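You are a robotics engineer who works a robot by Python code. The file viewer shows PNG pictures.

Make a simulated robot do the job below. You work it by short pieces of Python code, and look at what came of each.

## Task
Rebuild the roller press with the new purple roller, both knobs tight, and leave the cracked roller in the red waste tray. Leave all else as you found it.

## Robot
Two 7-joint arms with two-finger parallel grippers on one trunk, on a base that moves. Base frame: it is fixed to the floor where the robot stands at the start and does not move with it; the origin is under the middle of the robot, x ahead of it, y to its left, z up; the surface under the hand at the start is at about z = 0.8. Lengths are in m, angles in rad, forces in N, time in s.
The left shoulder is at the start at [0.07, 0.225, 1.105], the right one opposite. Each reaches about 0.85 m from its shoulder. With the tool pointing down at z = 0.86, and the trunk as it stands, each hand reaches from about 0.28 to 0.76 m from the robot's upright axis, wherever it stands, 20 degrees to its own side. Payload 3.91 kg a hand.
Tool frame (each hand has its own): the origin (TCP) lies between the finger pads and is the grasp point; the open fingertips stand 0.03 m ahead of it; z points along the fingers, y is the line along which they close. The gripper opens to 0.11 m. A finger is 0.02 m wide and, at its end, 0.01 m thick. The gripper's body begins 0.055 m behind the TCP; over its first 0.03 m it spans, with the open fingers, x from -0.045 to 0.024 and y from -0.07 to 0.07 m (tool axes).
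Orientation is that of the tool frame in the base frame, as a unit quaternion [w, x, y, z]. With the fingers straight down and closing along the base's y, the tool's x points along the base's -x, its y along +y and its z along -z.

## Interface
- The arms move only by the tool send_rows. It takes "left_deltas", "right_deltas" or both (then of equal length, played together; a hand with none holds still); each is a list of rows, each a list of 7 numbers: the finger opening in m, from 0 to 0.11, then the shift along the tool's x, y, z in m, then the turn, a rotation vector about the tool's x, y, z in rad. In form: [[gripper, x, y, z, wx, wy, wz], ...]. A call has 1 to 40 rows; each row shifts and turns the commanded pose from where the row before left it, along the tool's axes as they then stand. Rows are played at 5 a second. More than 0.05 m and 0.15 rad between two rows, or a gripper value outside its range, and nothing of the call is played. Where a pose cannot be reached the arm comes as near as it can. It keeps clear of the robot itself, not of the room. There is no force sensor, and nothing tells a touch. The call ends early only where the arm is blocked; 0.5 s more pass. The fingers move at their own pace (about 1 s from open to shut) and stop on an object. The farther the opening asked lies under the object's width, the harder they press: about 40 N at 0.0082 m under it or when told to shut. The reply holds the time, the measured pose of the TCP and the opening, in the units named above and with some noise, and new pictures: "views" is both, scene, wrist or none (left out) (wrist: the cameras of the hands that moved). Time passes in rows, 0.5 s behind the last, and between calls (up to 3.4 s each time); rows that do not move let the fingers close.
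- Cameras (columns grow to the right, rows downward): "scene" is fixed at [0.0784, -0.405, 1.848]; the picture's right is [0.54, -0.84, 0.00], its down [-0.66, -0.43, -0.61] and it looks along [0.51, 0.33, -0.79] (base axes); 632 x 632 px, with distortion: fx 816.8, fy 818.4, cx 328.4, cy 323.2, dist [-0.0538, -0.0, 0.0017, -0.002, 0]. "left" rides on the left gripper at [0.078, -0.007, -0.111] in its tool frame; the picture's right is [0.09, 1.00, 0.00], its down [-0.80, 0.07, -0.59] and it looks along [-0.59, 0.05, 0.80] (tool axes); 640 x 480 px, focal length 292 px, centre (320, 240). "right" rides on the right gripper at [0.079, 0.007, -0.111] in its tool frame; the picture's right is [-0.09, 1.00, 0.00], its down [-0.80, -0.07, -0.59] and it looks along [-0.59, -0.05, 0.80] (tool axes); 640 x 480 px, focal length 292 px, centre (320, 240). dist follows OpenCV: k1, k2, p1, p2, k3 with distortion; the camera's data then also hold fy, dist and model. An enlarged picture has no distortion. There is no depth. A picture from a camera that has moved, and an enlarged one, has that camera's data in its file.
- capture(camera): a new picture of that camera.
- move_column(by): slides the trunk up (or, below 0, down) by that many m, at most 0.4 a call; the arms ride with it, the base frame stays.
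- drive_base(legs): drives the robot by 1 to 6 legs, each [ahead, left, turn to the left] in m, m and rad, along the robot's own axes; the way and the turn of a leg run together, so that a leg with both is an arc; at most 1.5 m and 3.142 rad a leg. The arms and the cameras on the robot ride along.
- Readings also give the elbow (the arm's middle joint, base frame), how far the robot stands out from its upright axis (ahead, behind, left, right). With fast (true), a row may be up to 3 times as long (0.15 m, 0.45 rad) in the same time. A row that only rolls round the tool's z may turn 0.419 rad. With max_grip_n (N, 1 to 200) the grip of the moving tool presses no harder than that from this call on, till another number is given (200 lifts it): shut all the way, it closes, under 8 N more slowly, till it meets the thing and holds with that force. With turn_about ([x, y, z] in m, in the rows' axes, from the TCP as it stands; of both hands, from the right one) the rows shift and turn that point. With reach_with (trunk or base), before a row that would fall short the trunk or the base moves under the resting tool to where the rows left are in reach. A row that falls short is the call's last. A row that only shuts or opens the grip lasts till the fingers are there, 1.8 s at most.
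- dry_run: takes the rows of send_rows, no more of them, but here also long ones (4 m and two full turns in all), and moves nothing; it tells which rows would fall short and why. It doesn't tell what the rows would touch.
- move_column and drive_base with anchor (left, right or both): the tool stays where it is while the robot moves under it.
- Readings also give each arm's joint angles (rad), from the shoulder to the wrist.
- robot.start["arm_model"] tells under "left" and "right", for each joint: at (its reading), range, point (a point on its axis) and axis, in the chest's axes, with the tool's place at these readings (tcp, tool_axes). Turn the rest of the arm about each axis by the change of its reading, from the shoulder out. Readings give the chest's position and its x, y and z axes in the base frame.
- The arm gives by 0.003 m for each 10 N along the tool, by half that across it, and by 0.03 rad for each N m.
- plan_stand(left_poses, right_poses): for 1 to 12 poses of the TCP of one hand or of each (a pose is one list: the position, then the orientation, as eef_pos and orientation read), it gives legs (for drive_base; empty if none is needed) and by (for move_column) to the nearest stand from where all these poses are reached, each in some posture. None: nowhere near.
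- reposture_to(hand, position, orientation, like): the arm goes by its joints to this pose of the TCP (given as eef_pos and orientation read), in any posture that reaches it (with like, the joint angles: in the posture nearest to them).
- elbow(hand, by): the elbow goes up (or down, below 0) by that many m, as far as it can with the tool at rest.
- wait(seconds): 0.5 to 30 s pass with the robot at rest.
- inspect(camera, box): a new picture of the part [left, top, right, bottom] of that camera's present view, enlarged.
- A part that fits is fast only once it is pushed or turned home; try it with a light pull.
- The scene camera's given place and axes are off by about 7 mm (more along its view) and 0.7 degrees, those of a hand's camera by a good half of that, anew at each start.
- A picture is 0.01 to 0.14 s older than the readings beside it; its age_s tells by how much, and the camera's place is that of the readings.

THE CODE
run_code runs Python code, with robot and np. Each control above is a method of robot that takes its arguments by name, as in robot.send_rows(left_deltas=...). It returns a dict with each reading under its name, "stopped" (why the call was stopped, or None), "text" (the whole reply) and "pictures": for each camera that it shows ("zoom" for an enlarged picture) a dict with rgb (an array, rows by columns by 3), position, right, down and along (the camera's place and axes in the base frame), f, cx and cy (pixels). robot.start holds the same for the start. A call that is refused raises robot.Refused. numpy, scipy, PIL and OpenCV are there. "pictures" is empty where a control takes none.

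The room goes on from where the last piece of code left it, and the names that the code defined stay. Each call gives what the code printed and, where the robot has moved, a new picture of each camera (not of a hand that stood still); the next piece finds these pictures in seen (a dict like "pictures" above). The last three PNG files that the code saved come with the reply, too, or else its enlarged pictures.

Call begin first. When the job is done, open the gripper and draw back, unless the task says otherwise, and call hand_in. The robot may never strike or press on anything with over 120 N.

Request:
begin()

```text
The code runs in /workdir/runs/start0.
clock: 0.0
left_eef_pos: [0.4858, 0.1628, 1.0329]
left_orientation: [-0.001, 0.0, 1.0, 0.0]
left_grip_width: 0.1099
left_joint angles: [2.395, 0.52, -2.084, 1.677, -1.461, 0.681, 2.58]
left_elbow: [0.2611, 0.3604, 1.2949]
right_eef_pos: [0.3951, -0.1996, 1.0565]
right_orientation: [0.0, 0.0, 1.0, -0.001]
right_grip_width: 0.1098
right_joint angles: [2.672, 0.738, -2.155, 2.042, -1.463, 0.777, 2.679]
right_elbow: [0.1856, -0.4138, 1.3102]
trunk travel left (down, up): [-0.6, 0.34]
robot x, y, heading: [0.0035, 0.0004, 0.001]
stands out: [0.537, 0.265, 0.436, 0.491]
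chest position: [0.0048, -0.0005, 1.1043]
chest axes: [[1.0, 0.0, -0.0037], [0.0, 1.0, 0.0003], [0.0037, -0.0003, 1.0]]
at 0 s; pictures: scene, right, left
```

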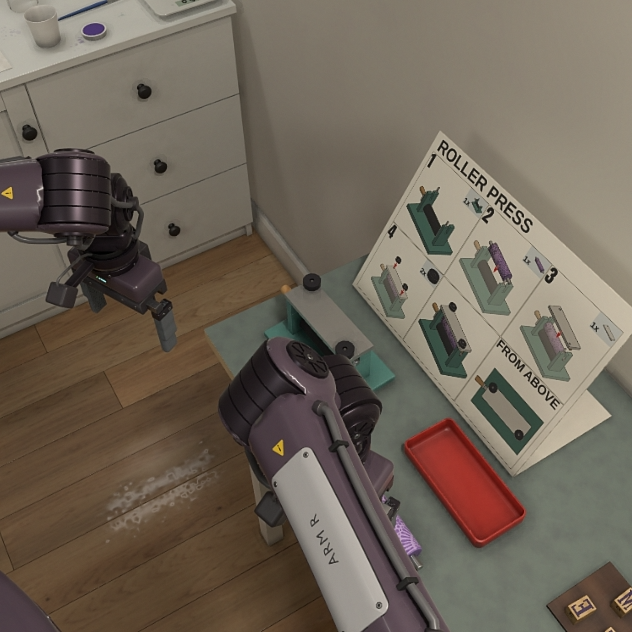

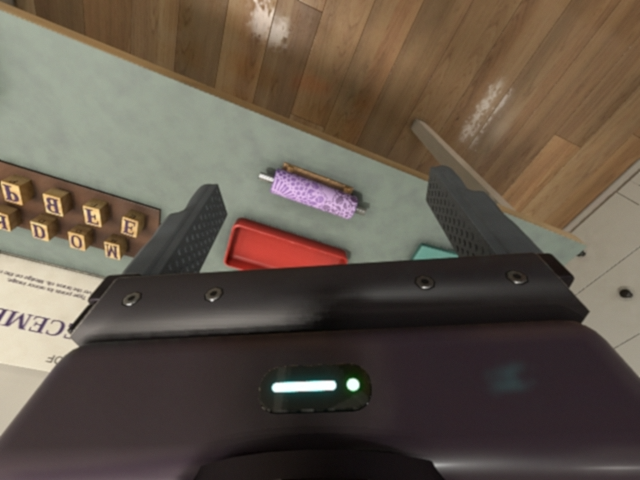

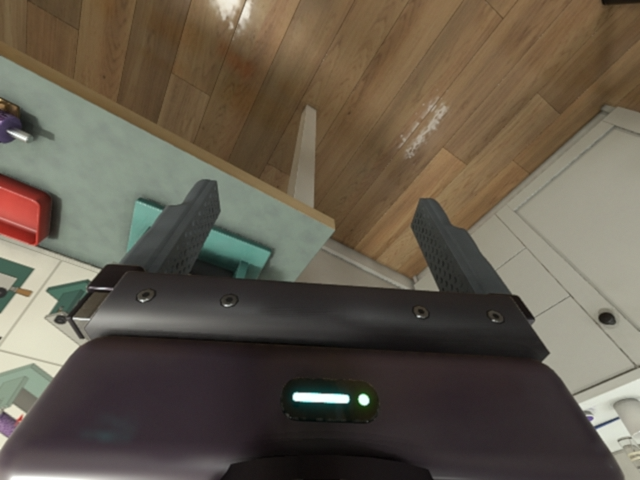

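```python
r=robot.inspect(camera="scene",box=[345,120,632,480])
from PIL import Image
Image.fromarray(r['pictures']['zoom']['rgb']).save('a.png')
r=robot.inspect(camera="scene",box=[250,255,410,415])
Image.fromarray(r['pictures']['zoom']['rgb']).save('b.png')
print(r['text'])
print(robot.start.keys())
print(robot.start['arm_model'])
```

```text
3.94 times; it has an f, cx and cy of its own
dict_keys(['stopped', 'text', 'clock', 'left_eef_pos', 'left_orientation', 'left_grip_width', 'left_joint angles', 'left_elbow', 'right_eef_pos', 'right_orientation', 'right_grip_width', 'right_joint angles', 'right_elbow', 'trunk travel left (down, up)', 'robot x, y, heading', 'stands out', 'chest position', 'chest axes', 'pictures', 'arm_model'])
{'left': {'at': [2.39424, 0.51993, -2.08392, 1.67674, -1.46154, 0.68103, 2.57977], 'range': [[-1.15192, 2.96706], [-0.40143, 2.56563], [-2.56563, 2.56563], [0.03491, 2.51327], [-1.46608, 1.46608], [-2.00713, 2.00713], [-3.00197, 3.00197]], 'point': [[0.0659, 0.1553, 0.0004], [0.0659, 0.2253, 0.0004], [0.1188, 0.27, 0.0579], [0.2552, 0.3593, 0.1917], [0.436, 0.1383, 0.1813], [0.4763, 0.1635, 0.1233], [0.4767, 0.1635, 0.0683]], 'axis': [[0.0, -1.0, 0.0003], [-0.736, 0.0002, 0.677], [-0.5875, -0.497, -0.6386], [0.4762, 0.4258, -0.7694], [-0.6534, -0.4142, -0.6336], [-0.5331, 0.846, -0.0033], [-0.0061, 0.0001, 1.0]], 'slides': [False, False, False, False, False, False, False], 'tcp': [0.4775, 0.1634, -0.0667], 'tool_axes': [[-1.0, -0.0004, -0.0061], [-0.0004, 1.0, -0.0001], [0.0061, -0.0001, -1.0]]}, 'right': {'at': [2.67227, 0.7381, -2.15496, 2.04256, -1.46259, 0.77597, 2.67891], 'range': [[-1.15192, 2.96706], [-0.40143, 2.56563], [-2.56563, 2.56563], [0.03491, 2.51327], [-1.46608, 1.46608], [-2.00713, 2.00713], [-3.00197, 3.00197]], 'point':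 [[0.0659, -0.1547, 0.0005], [0.0659, -0.2247, 0.0005], [0.0958, -0.2852, 0.06], [0.1804, -0.4142, 0.2039], [0.3392, -0.1767, 0.1968], [0.3865, -0.2002, 0.1436], [0.3868, -0.2003, 0.0886]], 'axis': [[0.0, -1.0, 0.0003], [0.8936, -0.0001, -0.4489], [0.3321, -0.6727, 0.6612], [-0.5787, 0.4082, 0.706], [0.6343, -0.3187, 0.7043], [0.447, 0.8945, 0.0022], [0.0059, -0.0005, -1.0]], 'slides': [False, False, False, False, False, False, False], 'tcp': [0.3876, -0.2003, -0.0464], 'tool_axes': [[-1.0, 0.0008, -0.0059], [0.0008, 1.0, -0.0005], [0.0059, -0.0005, -1.0]]}}
at 0 s; pictures: a.png, b.png
```

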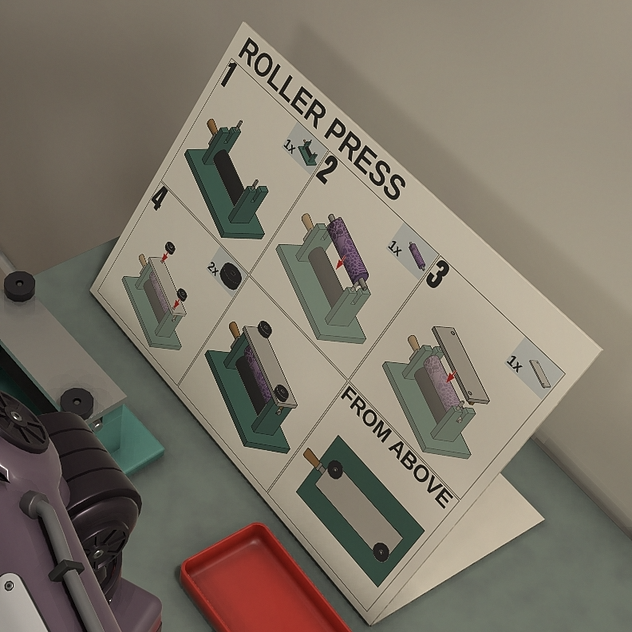

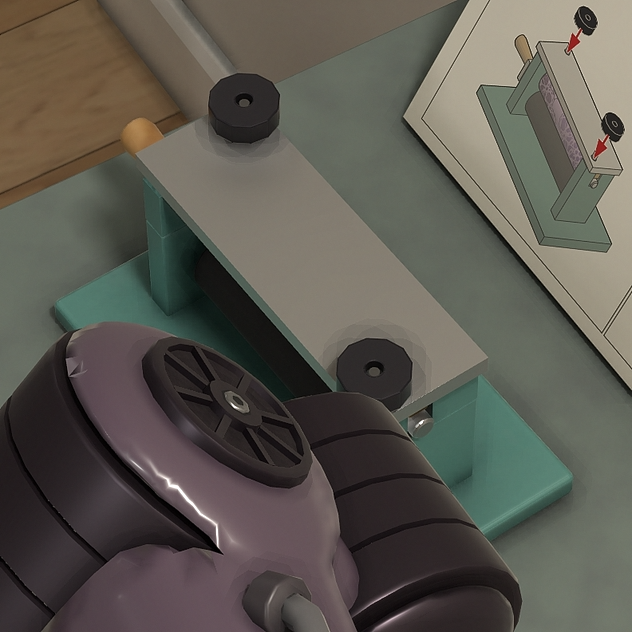

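```python
for n,b in zip('abc',[[385,160,505,280],[445,220,565,340],[500,285,620,405]]):
    r=robot.inspect(camera="scene",box=b)
    Image.fromarray(r['pictures']['zoom']['rgb']).save(n+'.png')
```

```text
at 0 s; pictures: a.png, b.png, c.png
```

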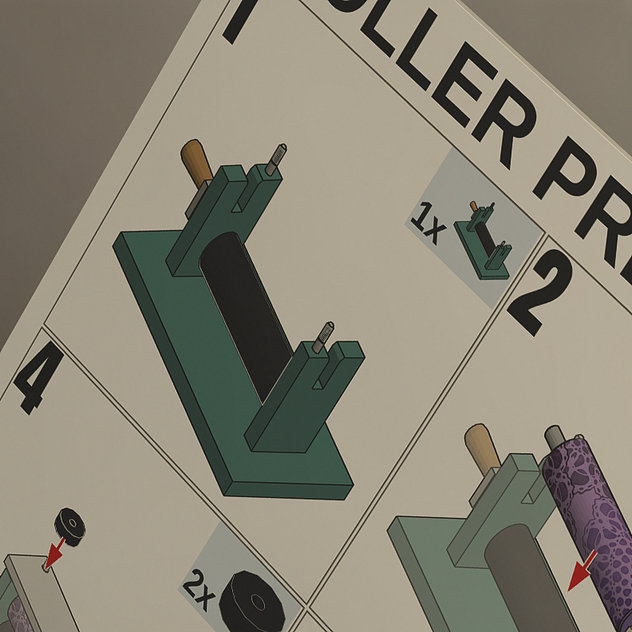

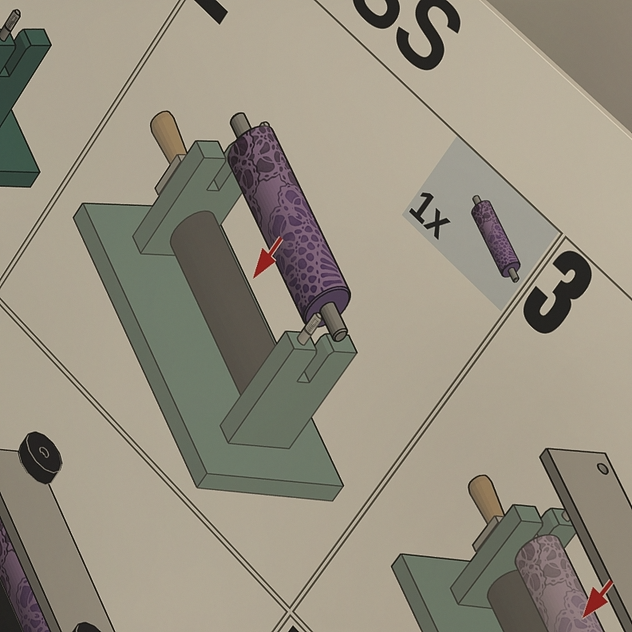

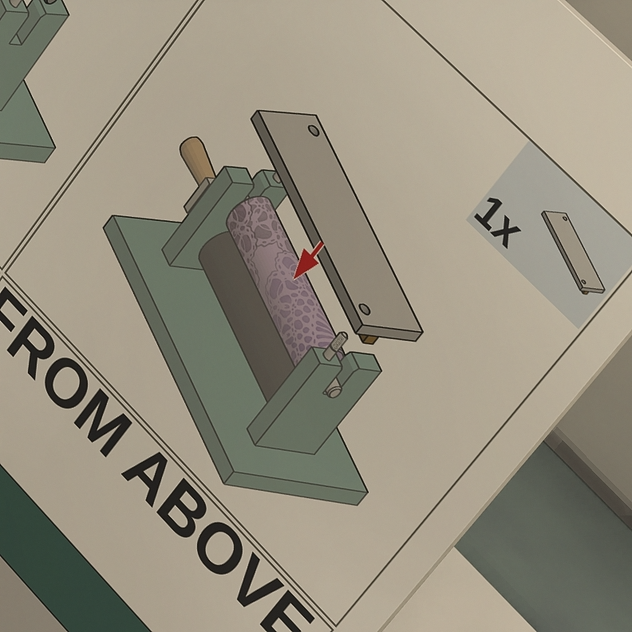

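```python
for n,c,b in zip('abc',['scene','scene','right'],[[355,240,485,390],[455,345,565,465],[235,130,395,250]]):
    r=robot.inspect(camera=c,box=b)
    Image.fromarray(r['pictures']['zoom']['rgb']).save(n+'.png')
```

```text
at 0 s; pictures: a.png, b.png, c.png
```

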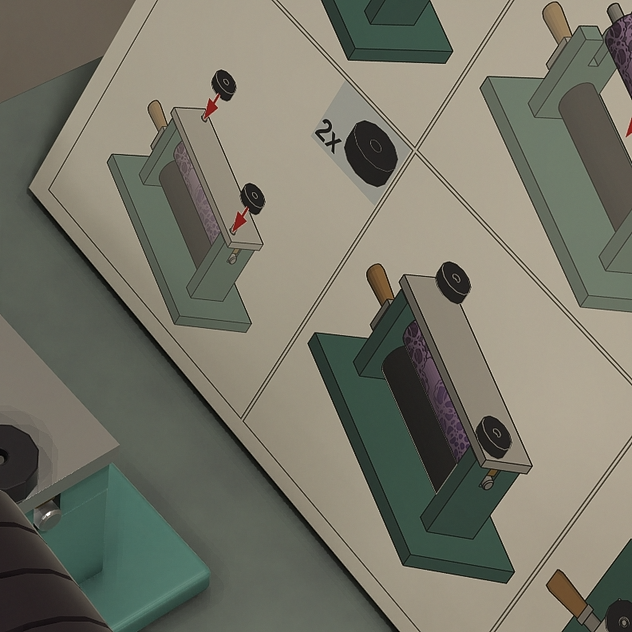

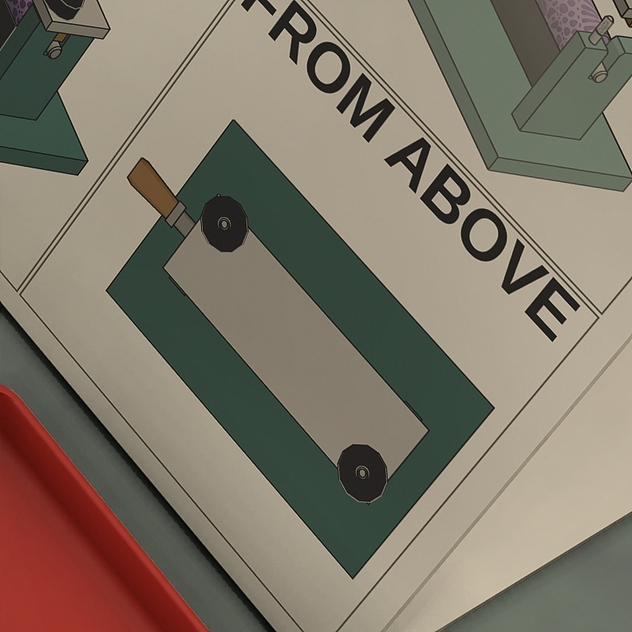

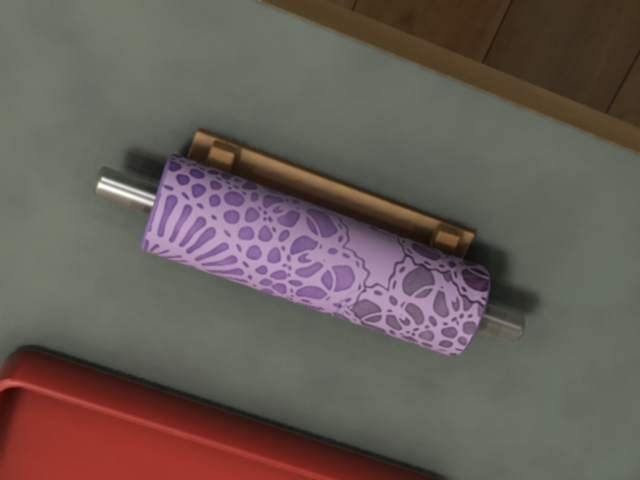

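```python
import cv2, pickle
from scipy.spatial.transform import Rotation as Rot
np.set_printoptions(precision=4,suppress=True,linewidth=160)
S={'r':robot.start}
def q2R(q): return Rot.from_quat([q[1],q[2],q[3],q[0]]).as_matrix()
def R2q(R):
    q=Rot.from_matrix(R).as_quat(); return [float(q[3]),float(q[0]),float(q[1]),float(q[2])]
def pose(h,r=None):
    r=r or S['r']; return np.array(r[h+'_eef_pos']),q2R(r[h+'_orientation'])
def ray(pic,uv):
    u,v=uv
    fy=pic.get('fy',pic['f'])
    if pic.get('dist') is not None:
        K=np.array([[pic['f'],0,pic['cx']],[0,fy,pic['cy']],[0,0,1.]])
        x,y=cv2.undistortPoints(np.array([[[u,v]]],float),K,np.array(pic['dist'],float))[0,0]
    else:
        x=(u-pic['cx'])/pic['f']; y=(v-pic['cy'])/fy
    d=x*np.array(pic['right'])+y*np.array(pic['down'])+np.array(pic['along'])
    return np.array(pic['position']),d/np.linalg.norm(d)
def atz(pic,uv,z):
    o,d=ray(pic,uv); return o+d*(z-o[2])/d[2]
def proj(pic,P):
    P=np.atleast_2d(P)-np.array(pic['position'])
    M=np.array([pic['right'],pic['down'],pic['along']]).T
    c=np.linalg.solve(M,P.T).T
    x=c[:,0]/c[:,2]; y=c[:,1]/c[:,2]
    if pic.get('dist') is not None:
        k1,k2,p1,p2,k3=pic['dist']; r2=x*x+y*y; k=1+k1*r2+k2*r2**2+k3*r2**3
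        x,y=x*k+2*p1*x*y+p2*(r2+2*x*x), y*k+p1*(r2+2*y*y)+2*p2*x*y
    return np.c_[x*pic['f']+pic['cx'], y*pic.get('fy',pic['f'])+pic['cy']].squeeze()
def tri(obs):
    A=np.zeros((3,3)); b=np.zeros(3)
    for pic,uv in obs:
        o,d=ray(pic,uv); M=np.eye(3)-np.outer(d,d); A+=M; b+=M@o
    P=np.linalg.solve(A,b)
    res=[np.linalg.norm(np.cross(P-ray(p,uv)[0],ray(p,uv)[1])) for p,uv in obs]
    return P,np.array(res)
st=robot.start['pictures']
for k in st: print(k,{a:b for a,b in st[k].items() if a!='rgb'})
sc=st['scene']
print('table corner',tri([(sc,(205,329)),(st['left'],(334,226))]))
print('base corner',tri([(sc,(264,332)),(st['left'],(272,252))]))
for n,uv,z in [('knobA',(312,280),0.92),('knobB',(345,349),0.92),('tray',(403,446),0.82),('tray',(450,419),0.82),('tray',(526,514),0.82),('tray',(478,545),0.82),('board',(353,286),0.8),('board',(514,476),0.8),('base',(395,378),0.81),('base',(264,332),0.81)]:
    print(n,atz(sc,uv,z))
for uv in [(259,176),(366,212)]: print('roller',atz(st['right'],uv,0.83))
for uv in [(0,5),(580,250)]: print('edge',atz(st['right'],uv,0.8))
```

```text
scene {'position': array([ 0.0784, -0.405 ,  1.848 ]), 'right': array([ 0.5432, -0.8396,  0.    ]), 'down': array([-0.6639, -0.4295, -0.6122]), 'along': array([ 0.514 ,  0.3325, -0.7907]), 'f': 816.8, 'cx': 328.4, 'cy': 323.2, 'fy': 818.4, 'dist': array([-0.0538, -0.    ,  0.0017, -0.002 ,  0.    ]), 'model': 'radial', 'age_s': 0.101}
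right {'position': array([ 0.315 , -0.193 ,  1.1666]), 'right': array([0.0893, 0.9961, 0.001 ]), 'down': array([ 0.8024, -0.0725,  0.5924]), 'along': array([ 0.59  , -0.0522, -0.8057]), 'f': 292.3, 'cx': 320.0, 'cy': 240.0, 'age_s': 0.092}
left {'position': array([0.4078, 0.1558, 1.147 ]), 'right': array([-0.0891,  0.996 ,  0.0008]), 'down': array([0.8021, 0.0713, 0.5929]), 'along': array([ 0.5904,  0.0534, -0.8053]), 'f': 292.3, 'cx': 320.0, 'cy': 240.0, 'age_s': 0.092}
table corner (array([0.6411, 0.1976, 0.7961]), array([0.0023, 0.0023]))
base corner (array([0.6841, 0.1092, 0.8081]), array([0.0004, 0.0004]))
knobA [0.7369 0.0503 0.92  ]
knobB [ 0.656  -0.0591  0.92  ]
tray [ 0.6188 -0.1824  0.82  ]
tray [ 0.6949 -0.2181  0.82  ]
tray [ 0.6184 -0.3751  0.82  ]
tray [ 0.5437 -0.3398  0.82  ]
board [0.8485 0.0439 0.8   ]
board [ 0.6729 -0.3355  0.8   ]
base [ 0.7197 -0.1115  0.81  ]
base [0.6826 0.1081 0.81  ]
roller [ 0.4573 -0.2809  0.83  ]
roller [ 0.5208 -0.1495  0.83  ]
edge [ 0.2713 -0.5028  0.8   ]
edge [0.6406 0.1955 0.8   ]
at 0 s; pictures: none, as the robot has not moved
```

```python
for n,uv,z in [('drawer bot R',(250,237),0),('drawer bot L',(0,338),0),('table leg',(272,545),0),('wall',(300,270),0.0),('drawer top R',(236,12),0.85),('drawer top L',(0,88),0.85)]:
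    print(n,atz(sc,uv,z))
for uv in [(603,108),(415,280),(640,130),(310,108),(620,3)]: print(uv,atz(st['left'],uv,0))
print('board top',[tri([(sc,(353,286)),(st['left'],(0,0))])[0]][0])
r=robot.inspect(camera="scene",box=[0,0,632,632]); print(r['text'])
```

```text
drawer bot R [1.432  0.7617 0.    ]
drawer bot L [0.7292 1.1268 0.    ]
table leg [0.6501 0.1237 0.    ]
wall [1.4032 0.5539 0.    ]
drawer top R [1.3489 0.6606 0.85  ]
drawer top L [0.8716 0.8979 0.85  ]
(603, 108) [0.5596 1.21   0.    ]
(415, 280) [1.4713 0.7688 0.    ]
(640, 130) [0.621  1.4026 0.    ]
(310, 108) [0.655 0.142 0.   ]
(620, 3) [0.2727 1.0642 0.    ]
board top [ 0.5175 -0.0278  1.0531]
0.98 times; it has an f, cx and cy of its own
at 0 s; pictures: 010_zoom.png
```

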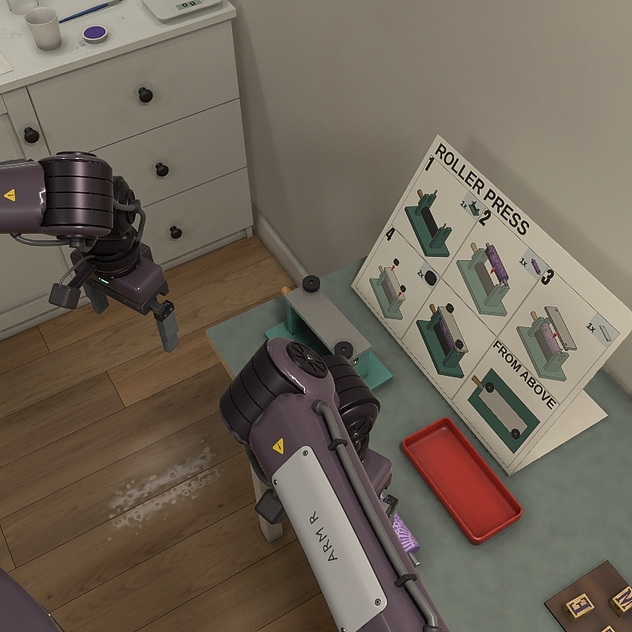

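```python
r=robot.drive_base(legs=[[0,0,-0.487],[0.08,0.22,0]]); S['r']=r; print(r['text'])
```

```text
clock: 3.7
left_eef_pos: [0.6772, 0.0719, 1.0336]
left_orientation: [-0.001, 0.241, 0.971, 0.0]
left_grip_width: 0.1099
left_joint angles: [2.395, 0.518, -2.084, 1.676, -1.463, 0.682, 2.578]
left_elbow: [0.5698, 0.3501, 1.2941]
right_eef_pos: [0.4266, -0.205, 1.0544]
right_orientation: [-0.001, 0.242, 0.97, 0.001]
right_grip_width: 0.1098
right_joint angles: [2.672, 0.738, -2.155, 2.042, -1.463, 0.777, 2.679]
right_elbow: [0.1435, -0.2981, 1.3067]
trunk travel left (down, up): [-0.6, 0.34]
robot x, y, heading: [0.1753, 0.1516, -0.488]
stands out: [0.537, 0.265, 0.436, 0.491]
chest position: [0.1753, 0.1547, 1.1049]
chest axes: [[0.8835, -0.4685, -0.0036], [0.4685, 0.8835, 0.0003], [0.0031, -0.002, 1.0]]
at 4 s; pictures: scene, right, left
```

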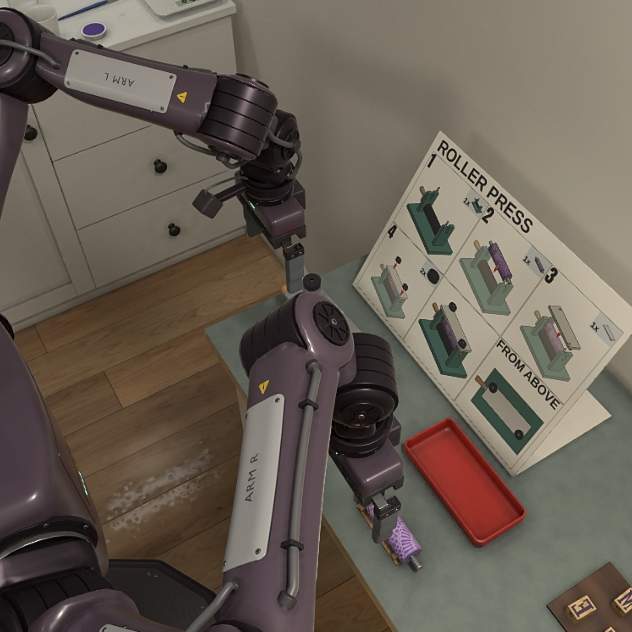

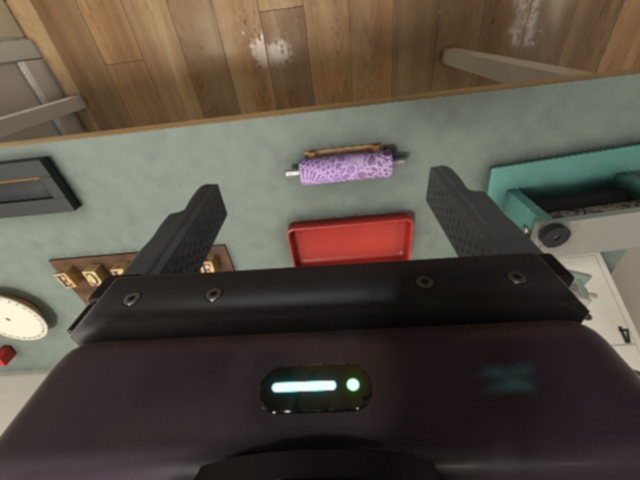

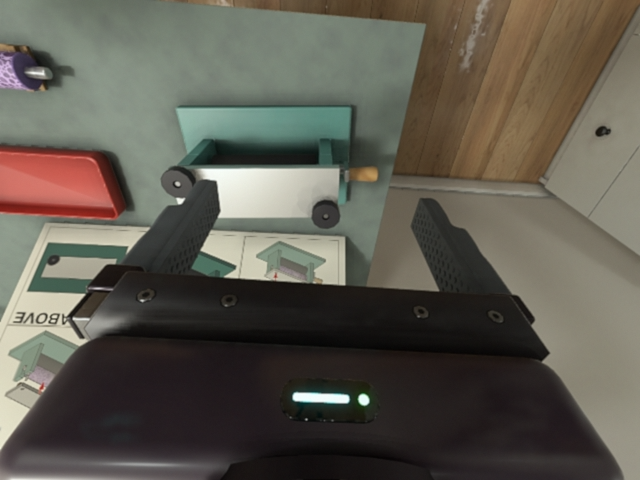

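```python
YAW=-0.488
RW=Rot.from_euler('z',YAW).as_matrix()
def W(p): return (RW@np.array(p,float).T).T      # work -> base
def B(p): return (RW.T@np.array(p,float).T).T    # base -> work
def Rd(yaw=0.,pitch=0.,roll=0.):
    # tool down; yaw about z (work frame), pitch>0 leans fingers forward
    R0=np.diag([-1.,1,-1])
    return RW@Rot.from_euler('z',yaw).as_matrix()@Rot.from_euler('y',-pitch).as_matrix()@Rot.from_euler('x',roll).as_matrix()@R0
C={}; G={'left':0.11,'right':0.11}
def sync(h=None):
    for k in ([h] if h else ['left','right']): C[k]=pose(k)
sync()
def rows_to(p0,R0,p1,R1,g,step=0.035,astep=0.14,n=None):
    rv=Rot.from_matrix(R0.T@R1).as_rotvec()
    if n is None: n=max(1,int(np.ceil(np.linalg.norm(p1-p0)/step-1e-9)),int(np.ceil(np.linalg.norm(rv)/astep-1e-9)))
    rows=[];R=R0.copy()
    for i in range(n):
        d=R.T@(p1-p0)/n
        rows.append([float(g)]+[float(x) for x in d]+[float(x) for x in rv/n]); R=R@Rot.from_rotvec(rv/n).as_matrix()
    return rows
def apply(h,rows):
    p,R=C[h]
    for w in rows:
        p=p+R@np.array(w[1:4]); R=R@Rot.from_rotvec(w[4:7]).as_matrix(); G[h]=w[0]
    C[h]=(p,R)
def rep(h):
    r=S['r']; p,R=pose(h); e=Rot.from_matrix(R@C[h][1].T).as_rotvec()
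    print(h,'pos',B(p),'err mm',np.round(B(p-C[h][0])*1000,1),'rot err',np.round(B(e),3),'grip',r[h+'_grip_width'],'q',np.round(r[h+'_joint angles'],2))
def send(h,rows,views='none',quiet=False,**kw):
    for i in range(0,len(rows),40):
        ch=rows[i:i+40]
        r=robot.send_rows(**{h+'_deltas':ch},views=views,**kw); S['r']=r
        apply(h,ch)
        if r['stopped']:
            print('STOPPED',r['stopped']); print(r['text']); rep(h); sync(h); raise RuntimeError('stopped')
    if not quiet: rep(h)
    return r
def mv(h,p=None,R=None,g=None,step=0.035,astep=0.14,n=None,**kw):
    p0,R0=C[h]
    p1=p0 if p is None else W(p); R1=R0 if R is None else R
    return send(h,rows_to(p0,R0,p1,R1,G[h] if g is None else g,step,astep,n),**kw)
def rel(h,d,**kw): return mv(h,B(C[h][0])+np.array(d),**kw)
def grip(h,g,extra=0,**kw): return send(h,[[g,0,0,0,0,0,0]]*(1+extra),**kw)
def cap(c):
    r=robot.capture(camera=c); return r['pictures'][c]
def zoom(c,box,name=None):
    r=robot.inspect(camera=c,box=[int(b) for b in box]); p=r['pictures']['zoom']
    if name: Image.fromarray(p['rgb']).save(name+'.png')
    return p
def atzw(pic,uv,z): return B(atz(pic,uv,z))
def triw(obs):
    P,res=tri(obs); return B(P),res
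def projw(pic,P): return proj(pic,W(P))
L1=zoom('left',[150,80,390,260],'a')
R1=zoom('right',[470,130,640,258],'b')
print(B(pose('left')[0]),B(pose('right')[0]))
mv('right',[0.43,-0.22,1.06],Rd())
S1=zoom('scene',[250,255,410,415],'c')
```

```text
[0.5644 0.381  1.0336] [0.4729 0.0189 1.0544]
right pos [ 0.4584 -0.0679  1.0573] err mm [ 28.4 152.1  -2.7] rot err [ 0.001  0.004 -0.001] grip 0.1098 q [ 2.96  0.85 -2.52  2.08 -1.48  0.79  2.42]
at 5 s; pictures: scene, right, a.png, b.png, c.png
```

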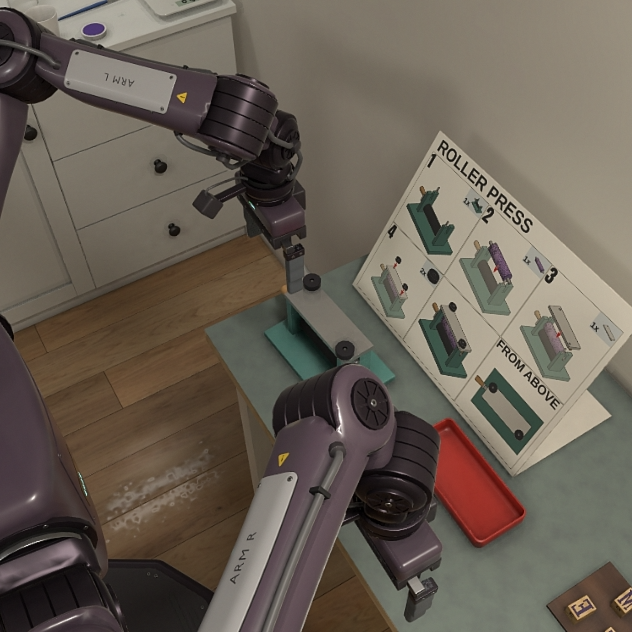

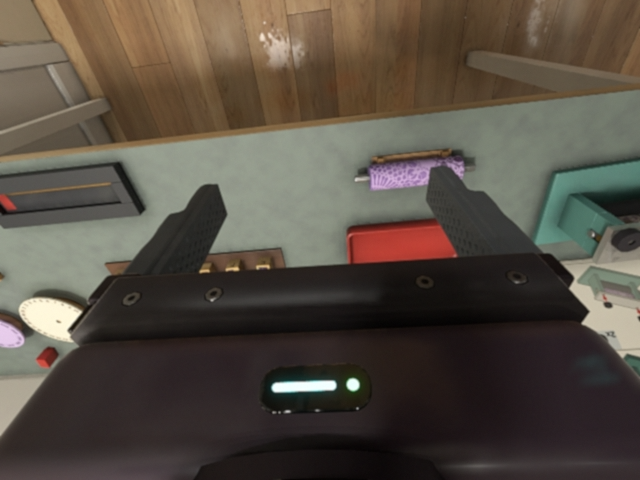

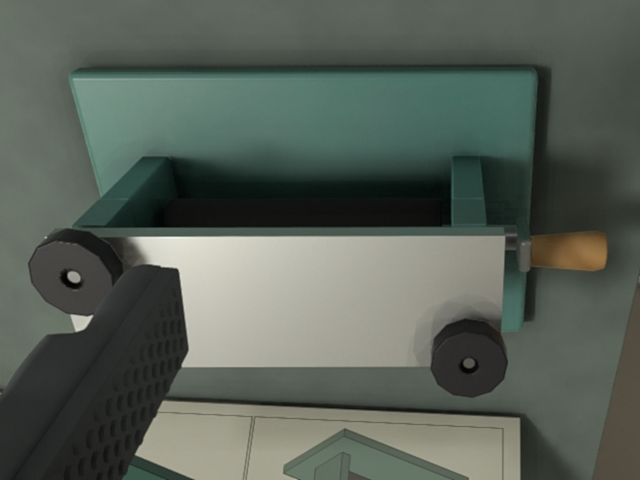

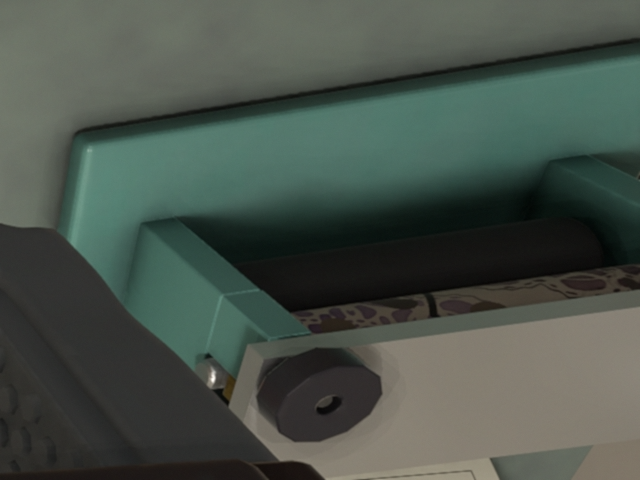

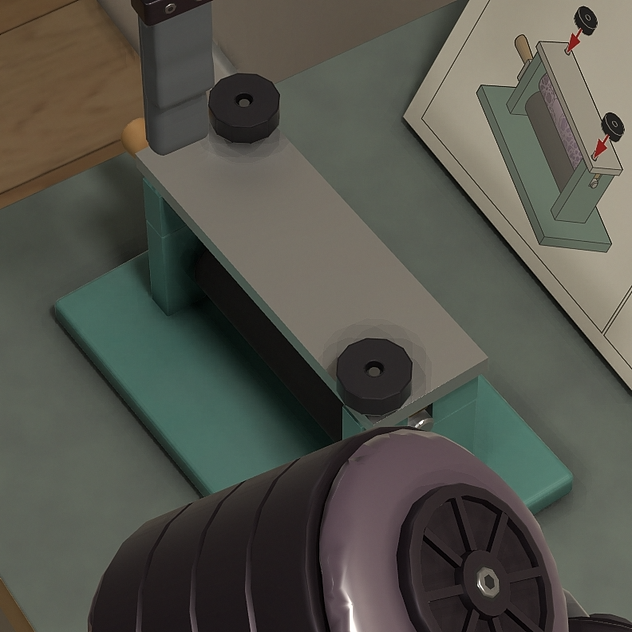

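```python
print(S['r']['text']); print([k for k in S['r']])
```

```text
clock: 5.3
left_eef_pos: [0.6768, 0.0731, 1.0348]
left_orientation: [-0.001, 0.241, 0.971, 0.001]
left_grip_width: 0.1099
left_joint angles: [2.393, 0.518, -2.084, 1.676, -1.461, 0.681, 2.58]
left_elbow: [0.5713, 0.35, 1.2956]
right_eef_pos: [0.3731, -0.2749, 1.0573]
right_orientation: [-0.002, 0.242, 0.97, 0.001]
right_grip_width: 0.1098
right_joint angles: [2.962, 0.846, -2.517, 2.079, -1.475, 0.787, 2.421]
right_elbow: [0.0727, -0.2933, 1.3059]
right hand out of reach, approached as far as the arm can: row 3 (row 3: joint 1, 3, 5 at its end (1 is at the shoulder); short by 0.016 m and 0.0 rad)
right joints allow a turn about the tool's z of: [0.524, -5.411]
trunk travel left (down, up): [-0.6, 0.34]
robot x, y, heading: [0.1753, 0.1515, -0.488]
stands out: [0.537, 0.265, 0.435, 0.523]
chest position: [0.1753, 0.1539, 1.1049]
chest axes: [[0.8834, -0.4686, -0.0035], [0.4686, 0.8834, 0.0006], [0.0028, -0.0022, 1.0]]
['stopped', 'text', 'clock', 'left_eef_pos', 'left_orientation', 'left_grip_width', 'left_joint angles', 'left_elbow', 'right_eef_pos', 'right_orientation', 'right_grip_width', 'right_joint angles', 'right_elbow', 'right hand out of reach, approached as far as the arm can', "right joints allow a turn about the tool's z of", 'trunk travel left (down, up)', 'robot x, y, heading', 'stands out', 'chest position', 'chest axes', 'pictures']
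at 5 s; pictures: none, as the robot has not moved
```

```python
from scipy.optimize import least_squares
AM=robot.start['arm_model']
def fk(h,q,allp=False):
    m=AM[h]; R=np.eye(3); t=np.zeros(3); pts=[]
    for i in range(7):
        a=np.array(m['axis'][i]); a/=np.linalg.norm(a); p=np.array(m['point'][i])
        pts.append(R@p+t)
        Ri=Rot.from_rotvec(a*(q[i]-m['at'][i])).as_matrix()
        t=t+R@(p-Ri@p); R=R@Ri
    P=R@np.array(m['tcp'])+t; Rt=R@np.array(m['tool_axes']).T
    return (P,Rt,pts) if allp else (P,Rt)
def chest(r=None):
    r=r or S['r']; return np.array(r['chest position']),np.array(r['chest axes']).T
cp,cR=chest()
for h in ['left','right']:
    P,Rt=fk(h,S['r'][h+'_joint angles']); print(cp+cR@P,pose(h)[0]); print(cR@Rt,pose(h)[1])
print(np.array(S['r']['chest axes']))
kA=triw([(L1,(469,363)),(S1,(244,101))]); kB=triw([(L1,(71,277)),(S1,(374,369)),(R1,(329,404))])
print(kA,kB)
print('plate corner near-left',triw([(L1,(504,236)),(S1,(136,153))]))
print('base corner near-left',triw([(L1,(536,70)),(S1,(54,305))]))
print('base corner near-right',triw([(L1,(73,73)),(R1,(82,145))]))
```

```text
[0.6734 0.0742 1.0361] [0.6768 0.0731 1.0348]
[[-0.8832  0.469   0.0023]
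 [ 0.469   0.8832  0.0003]
 [-0.0019  0.0013 -1.    ]] [[-0.8839  0.4676 -0.0015]
 [ 0.4676  0.8839  0.0024]
 [ 0.0024  0.0015 -1.    ]]
[ 0.3695 -0.2725  1.0585] [ 0.3731 -0.2749  1.0573]
[[-0.8832  0.4689  0.0004]
 [ 0.4689  0.8832 -0.0009]
 [-0.0008 -0.0006 -1.    ]] [[-0.8828  0.4697 -0.0034]
 [ 0.4697  0.8828  0.0029]
 [ 0.0044  0.001  -1.    ]]
[[ 0.8834 -0.4686 -0.0035]
 [ 0.4686  0.8834  0.0006]
 [ 0.0028 -0.0022  1.    ]]
(array([0.6297, 0.395 , 0.9126]), array([0., 0.])) (array([0.6072, 0.263 , 0.9116]), array([0.0019, 0.0035, 0.0053]))
plate corner near-left (array([0.5869, 0.4026, 0.899 ]), array([0.0005, 0.0005]))
base corner near-left (array([0.5526, 0.4161, 0.8089]), array([0.0008, 0.0008]))
base corner near-right (array([0.567 , 0.2319, 0.8099]), array([0.004, 0.004]))
at 5 s; pictures: none, as the robot has not moved
```

```python
def ik(h,p,R,q0,dz=0,wmid=0.02):
    cp,cR=chest(); cp=cp+[0,0,dz]
    pt=cR.T@(W(p)-cp); Rt=cR.T@R
    rg=np.array(AM[h]['range']); mid=rg.mean(1); half=(rg[:,1]-rg[:,0])/2
    def f(q):
        P,Rq=fk(h,q)
        u=(q-mid)/half
        return np.r_[(P-pt)*10,Rot.from_matrix(Rq.T@Rt).as_rotvec()*3,wmid*u[:6]**3]
    s=least_squares(f,np.clip(q0,rg[:,0]+1e-3,rg[:,1]-1e-3),bounds=(rg[:,0],rg[:,1]))
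    q=s.x; P,Rq,pts=fk(h,q,True)
    return q,np.linalg.norm(P-pt),np.min(np.minimum(q-rg[:,0],rg[:,1]-q)[:6]),B(cp+cR@pts[3])
for dz in [0,0.1,0.2,0.3]:
    print('dz',dz)
    for h,p in [('left',[0.63,0.395,0.91]),('left',[0.607,0.263,0.91]),('left',[0.607,0.263,1.03]),('left',[0.52,0.33,0.82]),('right',[0.607,0.263,0.91]),('right',[0.53,0.04,0.83]),('right',[0.68,0.04,0.84]),('right',[0.45,-0.1,1.05])]:
        q,e,m,el=ik(h,p,Rd(),np.array(S['r'][h+'_joint angles']),dz); print(h,p,np.round(q,2),round(e,4),round(m,2),el)
```

```text
dz 0
left [0.63, 0.395, 0.91] [ 2.13  0.43 -2.25  1.48 -1.19  0.54  2.55] 0.0 0.27 [0.3912 0.5541 1.244 ]
left [0.607, 0.263, 0.91] [ 2.12  0.15 -2.17  1.45 -1.13  0.6   2.84] 0.0 0.34 [0.4095 0.4717 1.2518]
left [0.607, 0.263, 1.03] [ 2.4   0.06 -2.27  1.38 -1.15  0.93  2.78] 0.0 0.3 [0.36   0.4476 1.3189]
left [0.52, 0.33, 0.82] [ 1.96  0.49 -2.12  1.89 -1.13  0.21  2.93] 0.0 0.34 [0.4054 0.5686 1.1987]
right [0.607, 0.263, 0.91] [ 2.08 -0.11 -2.16  1.23 -1.12  0.69  2.92] 0.0 0.29 [0.4123 0.0436 1.2406]
right [0.53, 0.04, 0.83] [ 1.99  0.68 -2.15  1.91 -1.18  0.21  2.75] 0.0 0.29 [ 0.3758 -0.1814  1.1956]
right [0.68, 0.04, 0.84] [ 1.88  0.33 -2.21  1.16 -1.19  0.48  2.41] 0.0 0.28 [ 0.4275 -0.0879  1.1824]
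right [0.45, -0.1, 1.05] [ 2.96  0.89 -2.57  2.08 -1.47  0.73  2.39] 0.0194 0.0 [ 0.2    -0.232   1.2972]
dz 0.1
left [0.63, 0.395, 0.91] [ 1.86  0.47 -2.15  1.43 -1.16  0.31  2.52] 0.0 0.3 [0.4157 0.5639 1.2724]
left [0.607, 0.263, 0.91] [ 1.85  0.17 -2.12  1.39 -1.12  0.36  2.8 ] 0.0 0.34 [0.4383 0.4763 1.2783]
left [0.607, 0.263, 1.03] [ 2.17  0.14 -2.18  1.45 -1.13  0.65  2.84] 0.0 0.34 [0.4021 0.4695 1.3646]
left [0.52, 0.33, 0.82] [ 1.62  0.48 -2.05  1.74 -1.11 -0.03  2.81] 0.0 0.35 [0.4225 0.5672 1.2109]
right [0.607, 0.263, 0.91] [ 1.81 -0.1  -2.1   1.16 -1.14  0.44  2.86] 0.0 0.3 [0.4391 0.0412 1.2661]
right [0.53, 0.04, 0.83] [ 1.64  0.68 -2.04  1.77 -1.14 -0.03  2.64] 0.0 0.32 [ 0.3934 -0.181   1.2138]
right [0.68, 0.04, 0.84] [ 1.6   0.32 -2.07  1.01 -1.16  0.28  2.31] 0.0 0.3 [ 0.439  -0.0845  1.205 ]
right [0.45, -0.1, 1.05] [ 2.75  1.13 -2.53  2.18 -1.47  0.43  2.42] 0.0001 0.0 [ 0.217  -0.2728  1.3269]
dz 0.2
left [0.63, 0.395, 0.91] [ 1.55  0.45 -2.01  1.26 -1.14  0.11  2.41] 0.0 0.33 [0.4257 0.5591 1.2914]
left [0.607, 0.263, 0.91] [ 1.55  0.15 -2.03  1.22 -1.13  0.14  2.67] 0.0 0.33 [0.4475 0.4714 1.2913]
left [0.607, 0.263, 1.03] [ 1.91  0.17 -2.13  1.41 -1.12  0.4   2.82] 0.0 0.34 [0.4338 0.4761 1.3942]
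left [0.52, 0.33, 0.82] [ 1.26  0.46 -1.89  1.49 -1.09 -0.24  2.58] 0.0 0.37 [0.4104 0.5602 1.2147]
right [0.607, 0.263, 0.91] [ 1.5  -0.13 -2.01  0.94 -1.18  0.19  2.69] 0.0 0.27 [0.4426 0.05   1.2768]
right [0.53, 0.04, 0.83] [ 1.27  0.64 -1.86  1.54 -1.09 -0.22  2.44] 0.0 0.37 [ 0.3874 -0.1709  1.2252]
right [0.68, 0.04, 0.84] [ 1.3   0.21 -1.88  0.66 -1.14  0.12  2.09] 0.0 0.33 [ 0.4339 -0.0506  1.2208]
right [0.45, -0.1, 1.05] [ 2.11  1.29 -2.14  2.17 -1.45  0.09  2.41] 0.0 0.01 [ 0.2385 -0.2904  1.3465]
dz 0.3
left [0.63, 0.395, 0.91] [ 1.23  0.37 -1.79  0.95 -1.1  -0.07  2.17] 0.0 0.36 [0.4168 0.5341 1.3043]
left [0.607, 0.263, 0.91] [ 1.21  0.09 -1.8   0.87 -1.14 -0.11  2.37] 0.0 0.33 [0.4281 0.4505 1.2949]
left [0.607, 0.263, 1.03] [ 1.62  0.16 -2.05  1.26 -1.13  0.18  2.7 ] 0.0 0.34 [0.4477 0.4732 1.4095]
left [0.52, 0.33, 0.82] [ 0.82  0.38 -1.48  1.11 -1.04 -0.51  2.13] 0.0 0.43 [0.359  0.5361 1.2115]
right [0.607, 0.263, 0.91] [ 0.7  -0.19 -0.55  0.69 -0.86 -1.29  1.39] 0.0 0.21 [0.3499 0.0618 1.1925]
right [0.53, 0.04, 0.83] [ 0.88  0.54 -1.53  1.19 -1.02 -0.41  2.09] 0.0 0.45 [ 0.3552 -0.1426  1.2341]
right [0.68, 0.04, 0.84] [ 1.09 -0.07 -2.57  0.2  -0.69  0.65  2.44] 0.005 0.0 [0.4048 0.0264 1.2512]
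right [0.45, -0.1, 1.05] [ 1.57  1.28 -1.89  2.05 -1.28 -0.15  2.32] 0.0 0.19 [ 0.2525 -0.2886  1.3982]
at 5 s; pictures: none, as the robot has not moved
```

```python
def short(r): return [k for k in r if 'out of reach' in k or 'short' in k or 'blocked' in k]
def send(h,rows,views='none',quiet=False,**kw):
    for i in range(0,len(rows),40):
        ch=rows[i:i+40]
        r=robot.send_rows(**{h+'_deltas':ch},views=views,**kw); S['r']=r
        apply(h,ch)
        if r['stopped'] or short(r):
            print('STOPPED',r['stopped']); print(r['text']); rep(h); sync(h); raise RuntimeError('stopped')
    if not quiet: rep(h)
    return r
r=robot.move_column(by=0.12); S['r']=r; sync(); print(r['text'])
P=[]
for i in range(8):
    r=robot.capture(camera='left'); p=r['pictures']['left']; P.append(np.r_[p['position'],p['along']])
print(np.array(P)); print(r['text'])
```

```text
clock: 7.3
left_eef_pos: [0.6779, 0.0714, 1.1537]
left_orientation: [-0.001, 0.241, 0.971, 0.001]
left_grip_width: 0.1099
left_joint angles: [2.393, 0.52, -2.084, 1.676, -1.463, 0.682, 2.578]
left_elbow: [0.569, 0.3507, 1.4149]
right_eef_pos: [0.3738, -0.2757, 1.1772]
right_orientation: [-0.001, 0.242, 0.97, 0.002]
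right_grip_width: 0.1098
right_joint angles: [2.971, 0.836, -2.529, 2.079, -1.463, 0.796, 2.424]
right_elbow: [0.0744, -0.286, 1.43]
trunk travel left (down, up): [-0.72, 0.22]
robot x, y, heading: [0.1753, 0.1515, -0.488]
stands out: [0.538, 0.265, 0.435, 0.521]
chest position: [0.1767, 0.1534, 1.2245]
chest axes: [[0.8834, -0.4686, -0.0038], [0.4686, 0.8834, 0.0007], [0.0031, -0.0024, 1.0]]
[[ 0.6051  0.1015  1.2665  0.5461 -0.2293 -0.8056]
 [ 0.6051  0.1015  1.2665  0.5461 -0.2293 -0.8056]
 [ 0.6051  0.1015  1.2665  0.5461 -0.2293 -0.8056]
 [ 0.6051  0.1015  1.2665  0.5461 -0.2293 -0.8056]
 [ 0.6051  0.1015  1.2665  0.5461 -0.2293 -0.8056]
 [ 0.6051  0.1015  1.2665  0.5461 -0.2293 -0.8056]
 [ 0.6051  0.1015  1.2665  0.5461 -0.2293 -0.8056]
 [ 0.6051  0.1015  1.2665  0.5461 -0.2293 -0.8056]]
taken
at 7 s; pictures: scene, right, left
```

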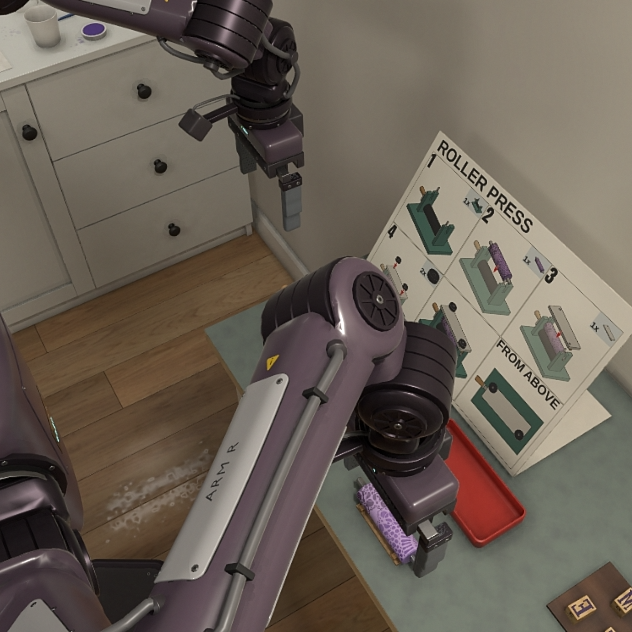

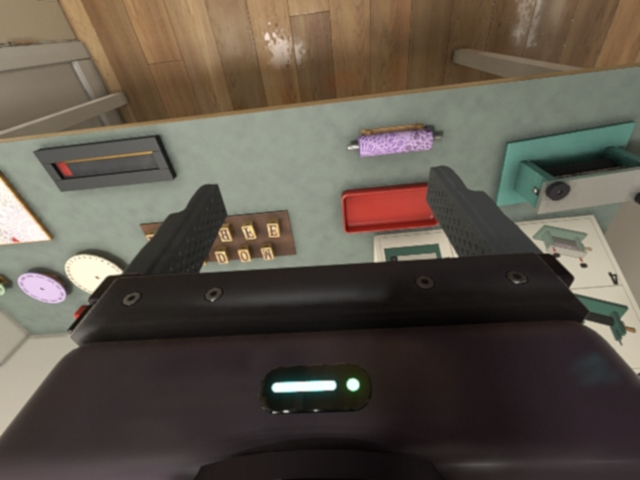

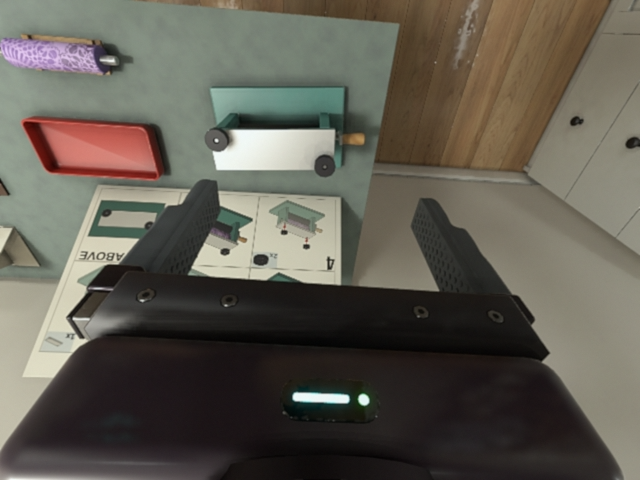

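```python
mv('right',[0.52,-0.05,1.08],Rd())
mv('right',[0.55,-0.15,1.0],Rd())
def hires(c):
    # 2x2 tiles of enlarged pictures of the upper part of a hand camera + whole picture
    return [zoom(c,b) for b in ([0,0,320,240],[320,0,640,240],[160,60,480,300])]
V={'left':[],'right':[]}
def view(h,pt=None,half=48):
    d={'full':cap(h),'tiles':hires(h),'cmd':C[h],'meas':pose(h)}
    if pt is not None:
        u,v=projw(d['full'],pt); d['z']=zoom(h,[u-half*4/3,v-half,u+half*4/3,v+half])
    V[h].append(d); return d
KA=np.array([0.6297,0.395,0.9126])
for yaw,z in [(0,1.03),(0,0.975),(-np.pi/2,0.975),(-np.pi,0.975),(-1.5*np.pi,0.975)]:
    mv('left',[KA[0],KA[1],z],Rd(yaw))
    view('left',KA)
def sheet(ims,name,cols=2,size=None):
    ims=[i['rgb'] if isinstance(i,dict) else i for i in ims]
    if size: ims=[cv2.resize(i,size,interpolation=cv2.INTER_AREA) for i in ims]
    while len(ims)%cols: ims.append(np.zeros_like(ims[0]))
    Image.fromarray(np.vstack([np.hstack(ims[i:i+cols]) for i in range(0,len(ims),cols)])).save(name+'.png')
sheet([d['z'] for d in V['left'][1:]],'a')
```

```text
right pos [ 0.5181 -0.0488  1.0808] err mm [-1.9  1.2  0.8] rot err [-0.004  0.001 -0.001] grip 0.1098 q [ 2.56  0.82 -2.43  1.99 -1.29  0.53  2.54]
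right pos [ 0.5488 -0.1489  1.0013] err mm [-1.2  1.1  1.3] rot err [-0.002  0.001 -0.001] grip 0.1098 q [ 2.34  1.   -2.47  1.76 -1.29  0.33  2.2 ]
left pos [0.6281 0.3951 1.0322] err mm [-1.6  0.1  2.2] rot err [0.001 0.002 0.001] grip 0.1099 q [ 2.13  0.46 -2.21  1.51 -1.23  0.51  2.55]
left pos [0.6265 0.3951 0.9783] err mm [-3.2  0.1  3.3] rot err [0.001 0.002 0.001] grip 0.1099 q [ 2.01  0.48 -2.2   1.51 -1.17  0.4   2.57]
left pos [0.6274 0.3957 0.9762] err mm [-2.3  0.7  1.2] rot err [0.001 0.002 0.001] grip 0.1099 q [ 2.01  0.47 -2.21  1.51 -1.17  0.41  1.  ]
left pos [0.6271 0.3961 0.9763] err mm [-2.6  1.1  1.3] rot err [-0.003 -0.005 -0.001] grip 0.1099 q [ 2.02  0.47 -2.22  1.52 -1.15  0.41 -0.56]
left pos [0.628  0.3945 0.9776] err mm [-1.7 -0.5  2.6] rot err [ 0.     0.    -0.005] grip 0.1099 q [ 2.04  0.47 -2.24  1.52 -1.14  0.43 -2.13]
at 22 s; pictures: scene, right, left, a.png
```

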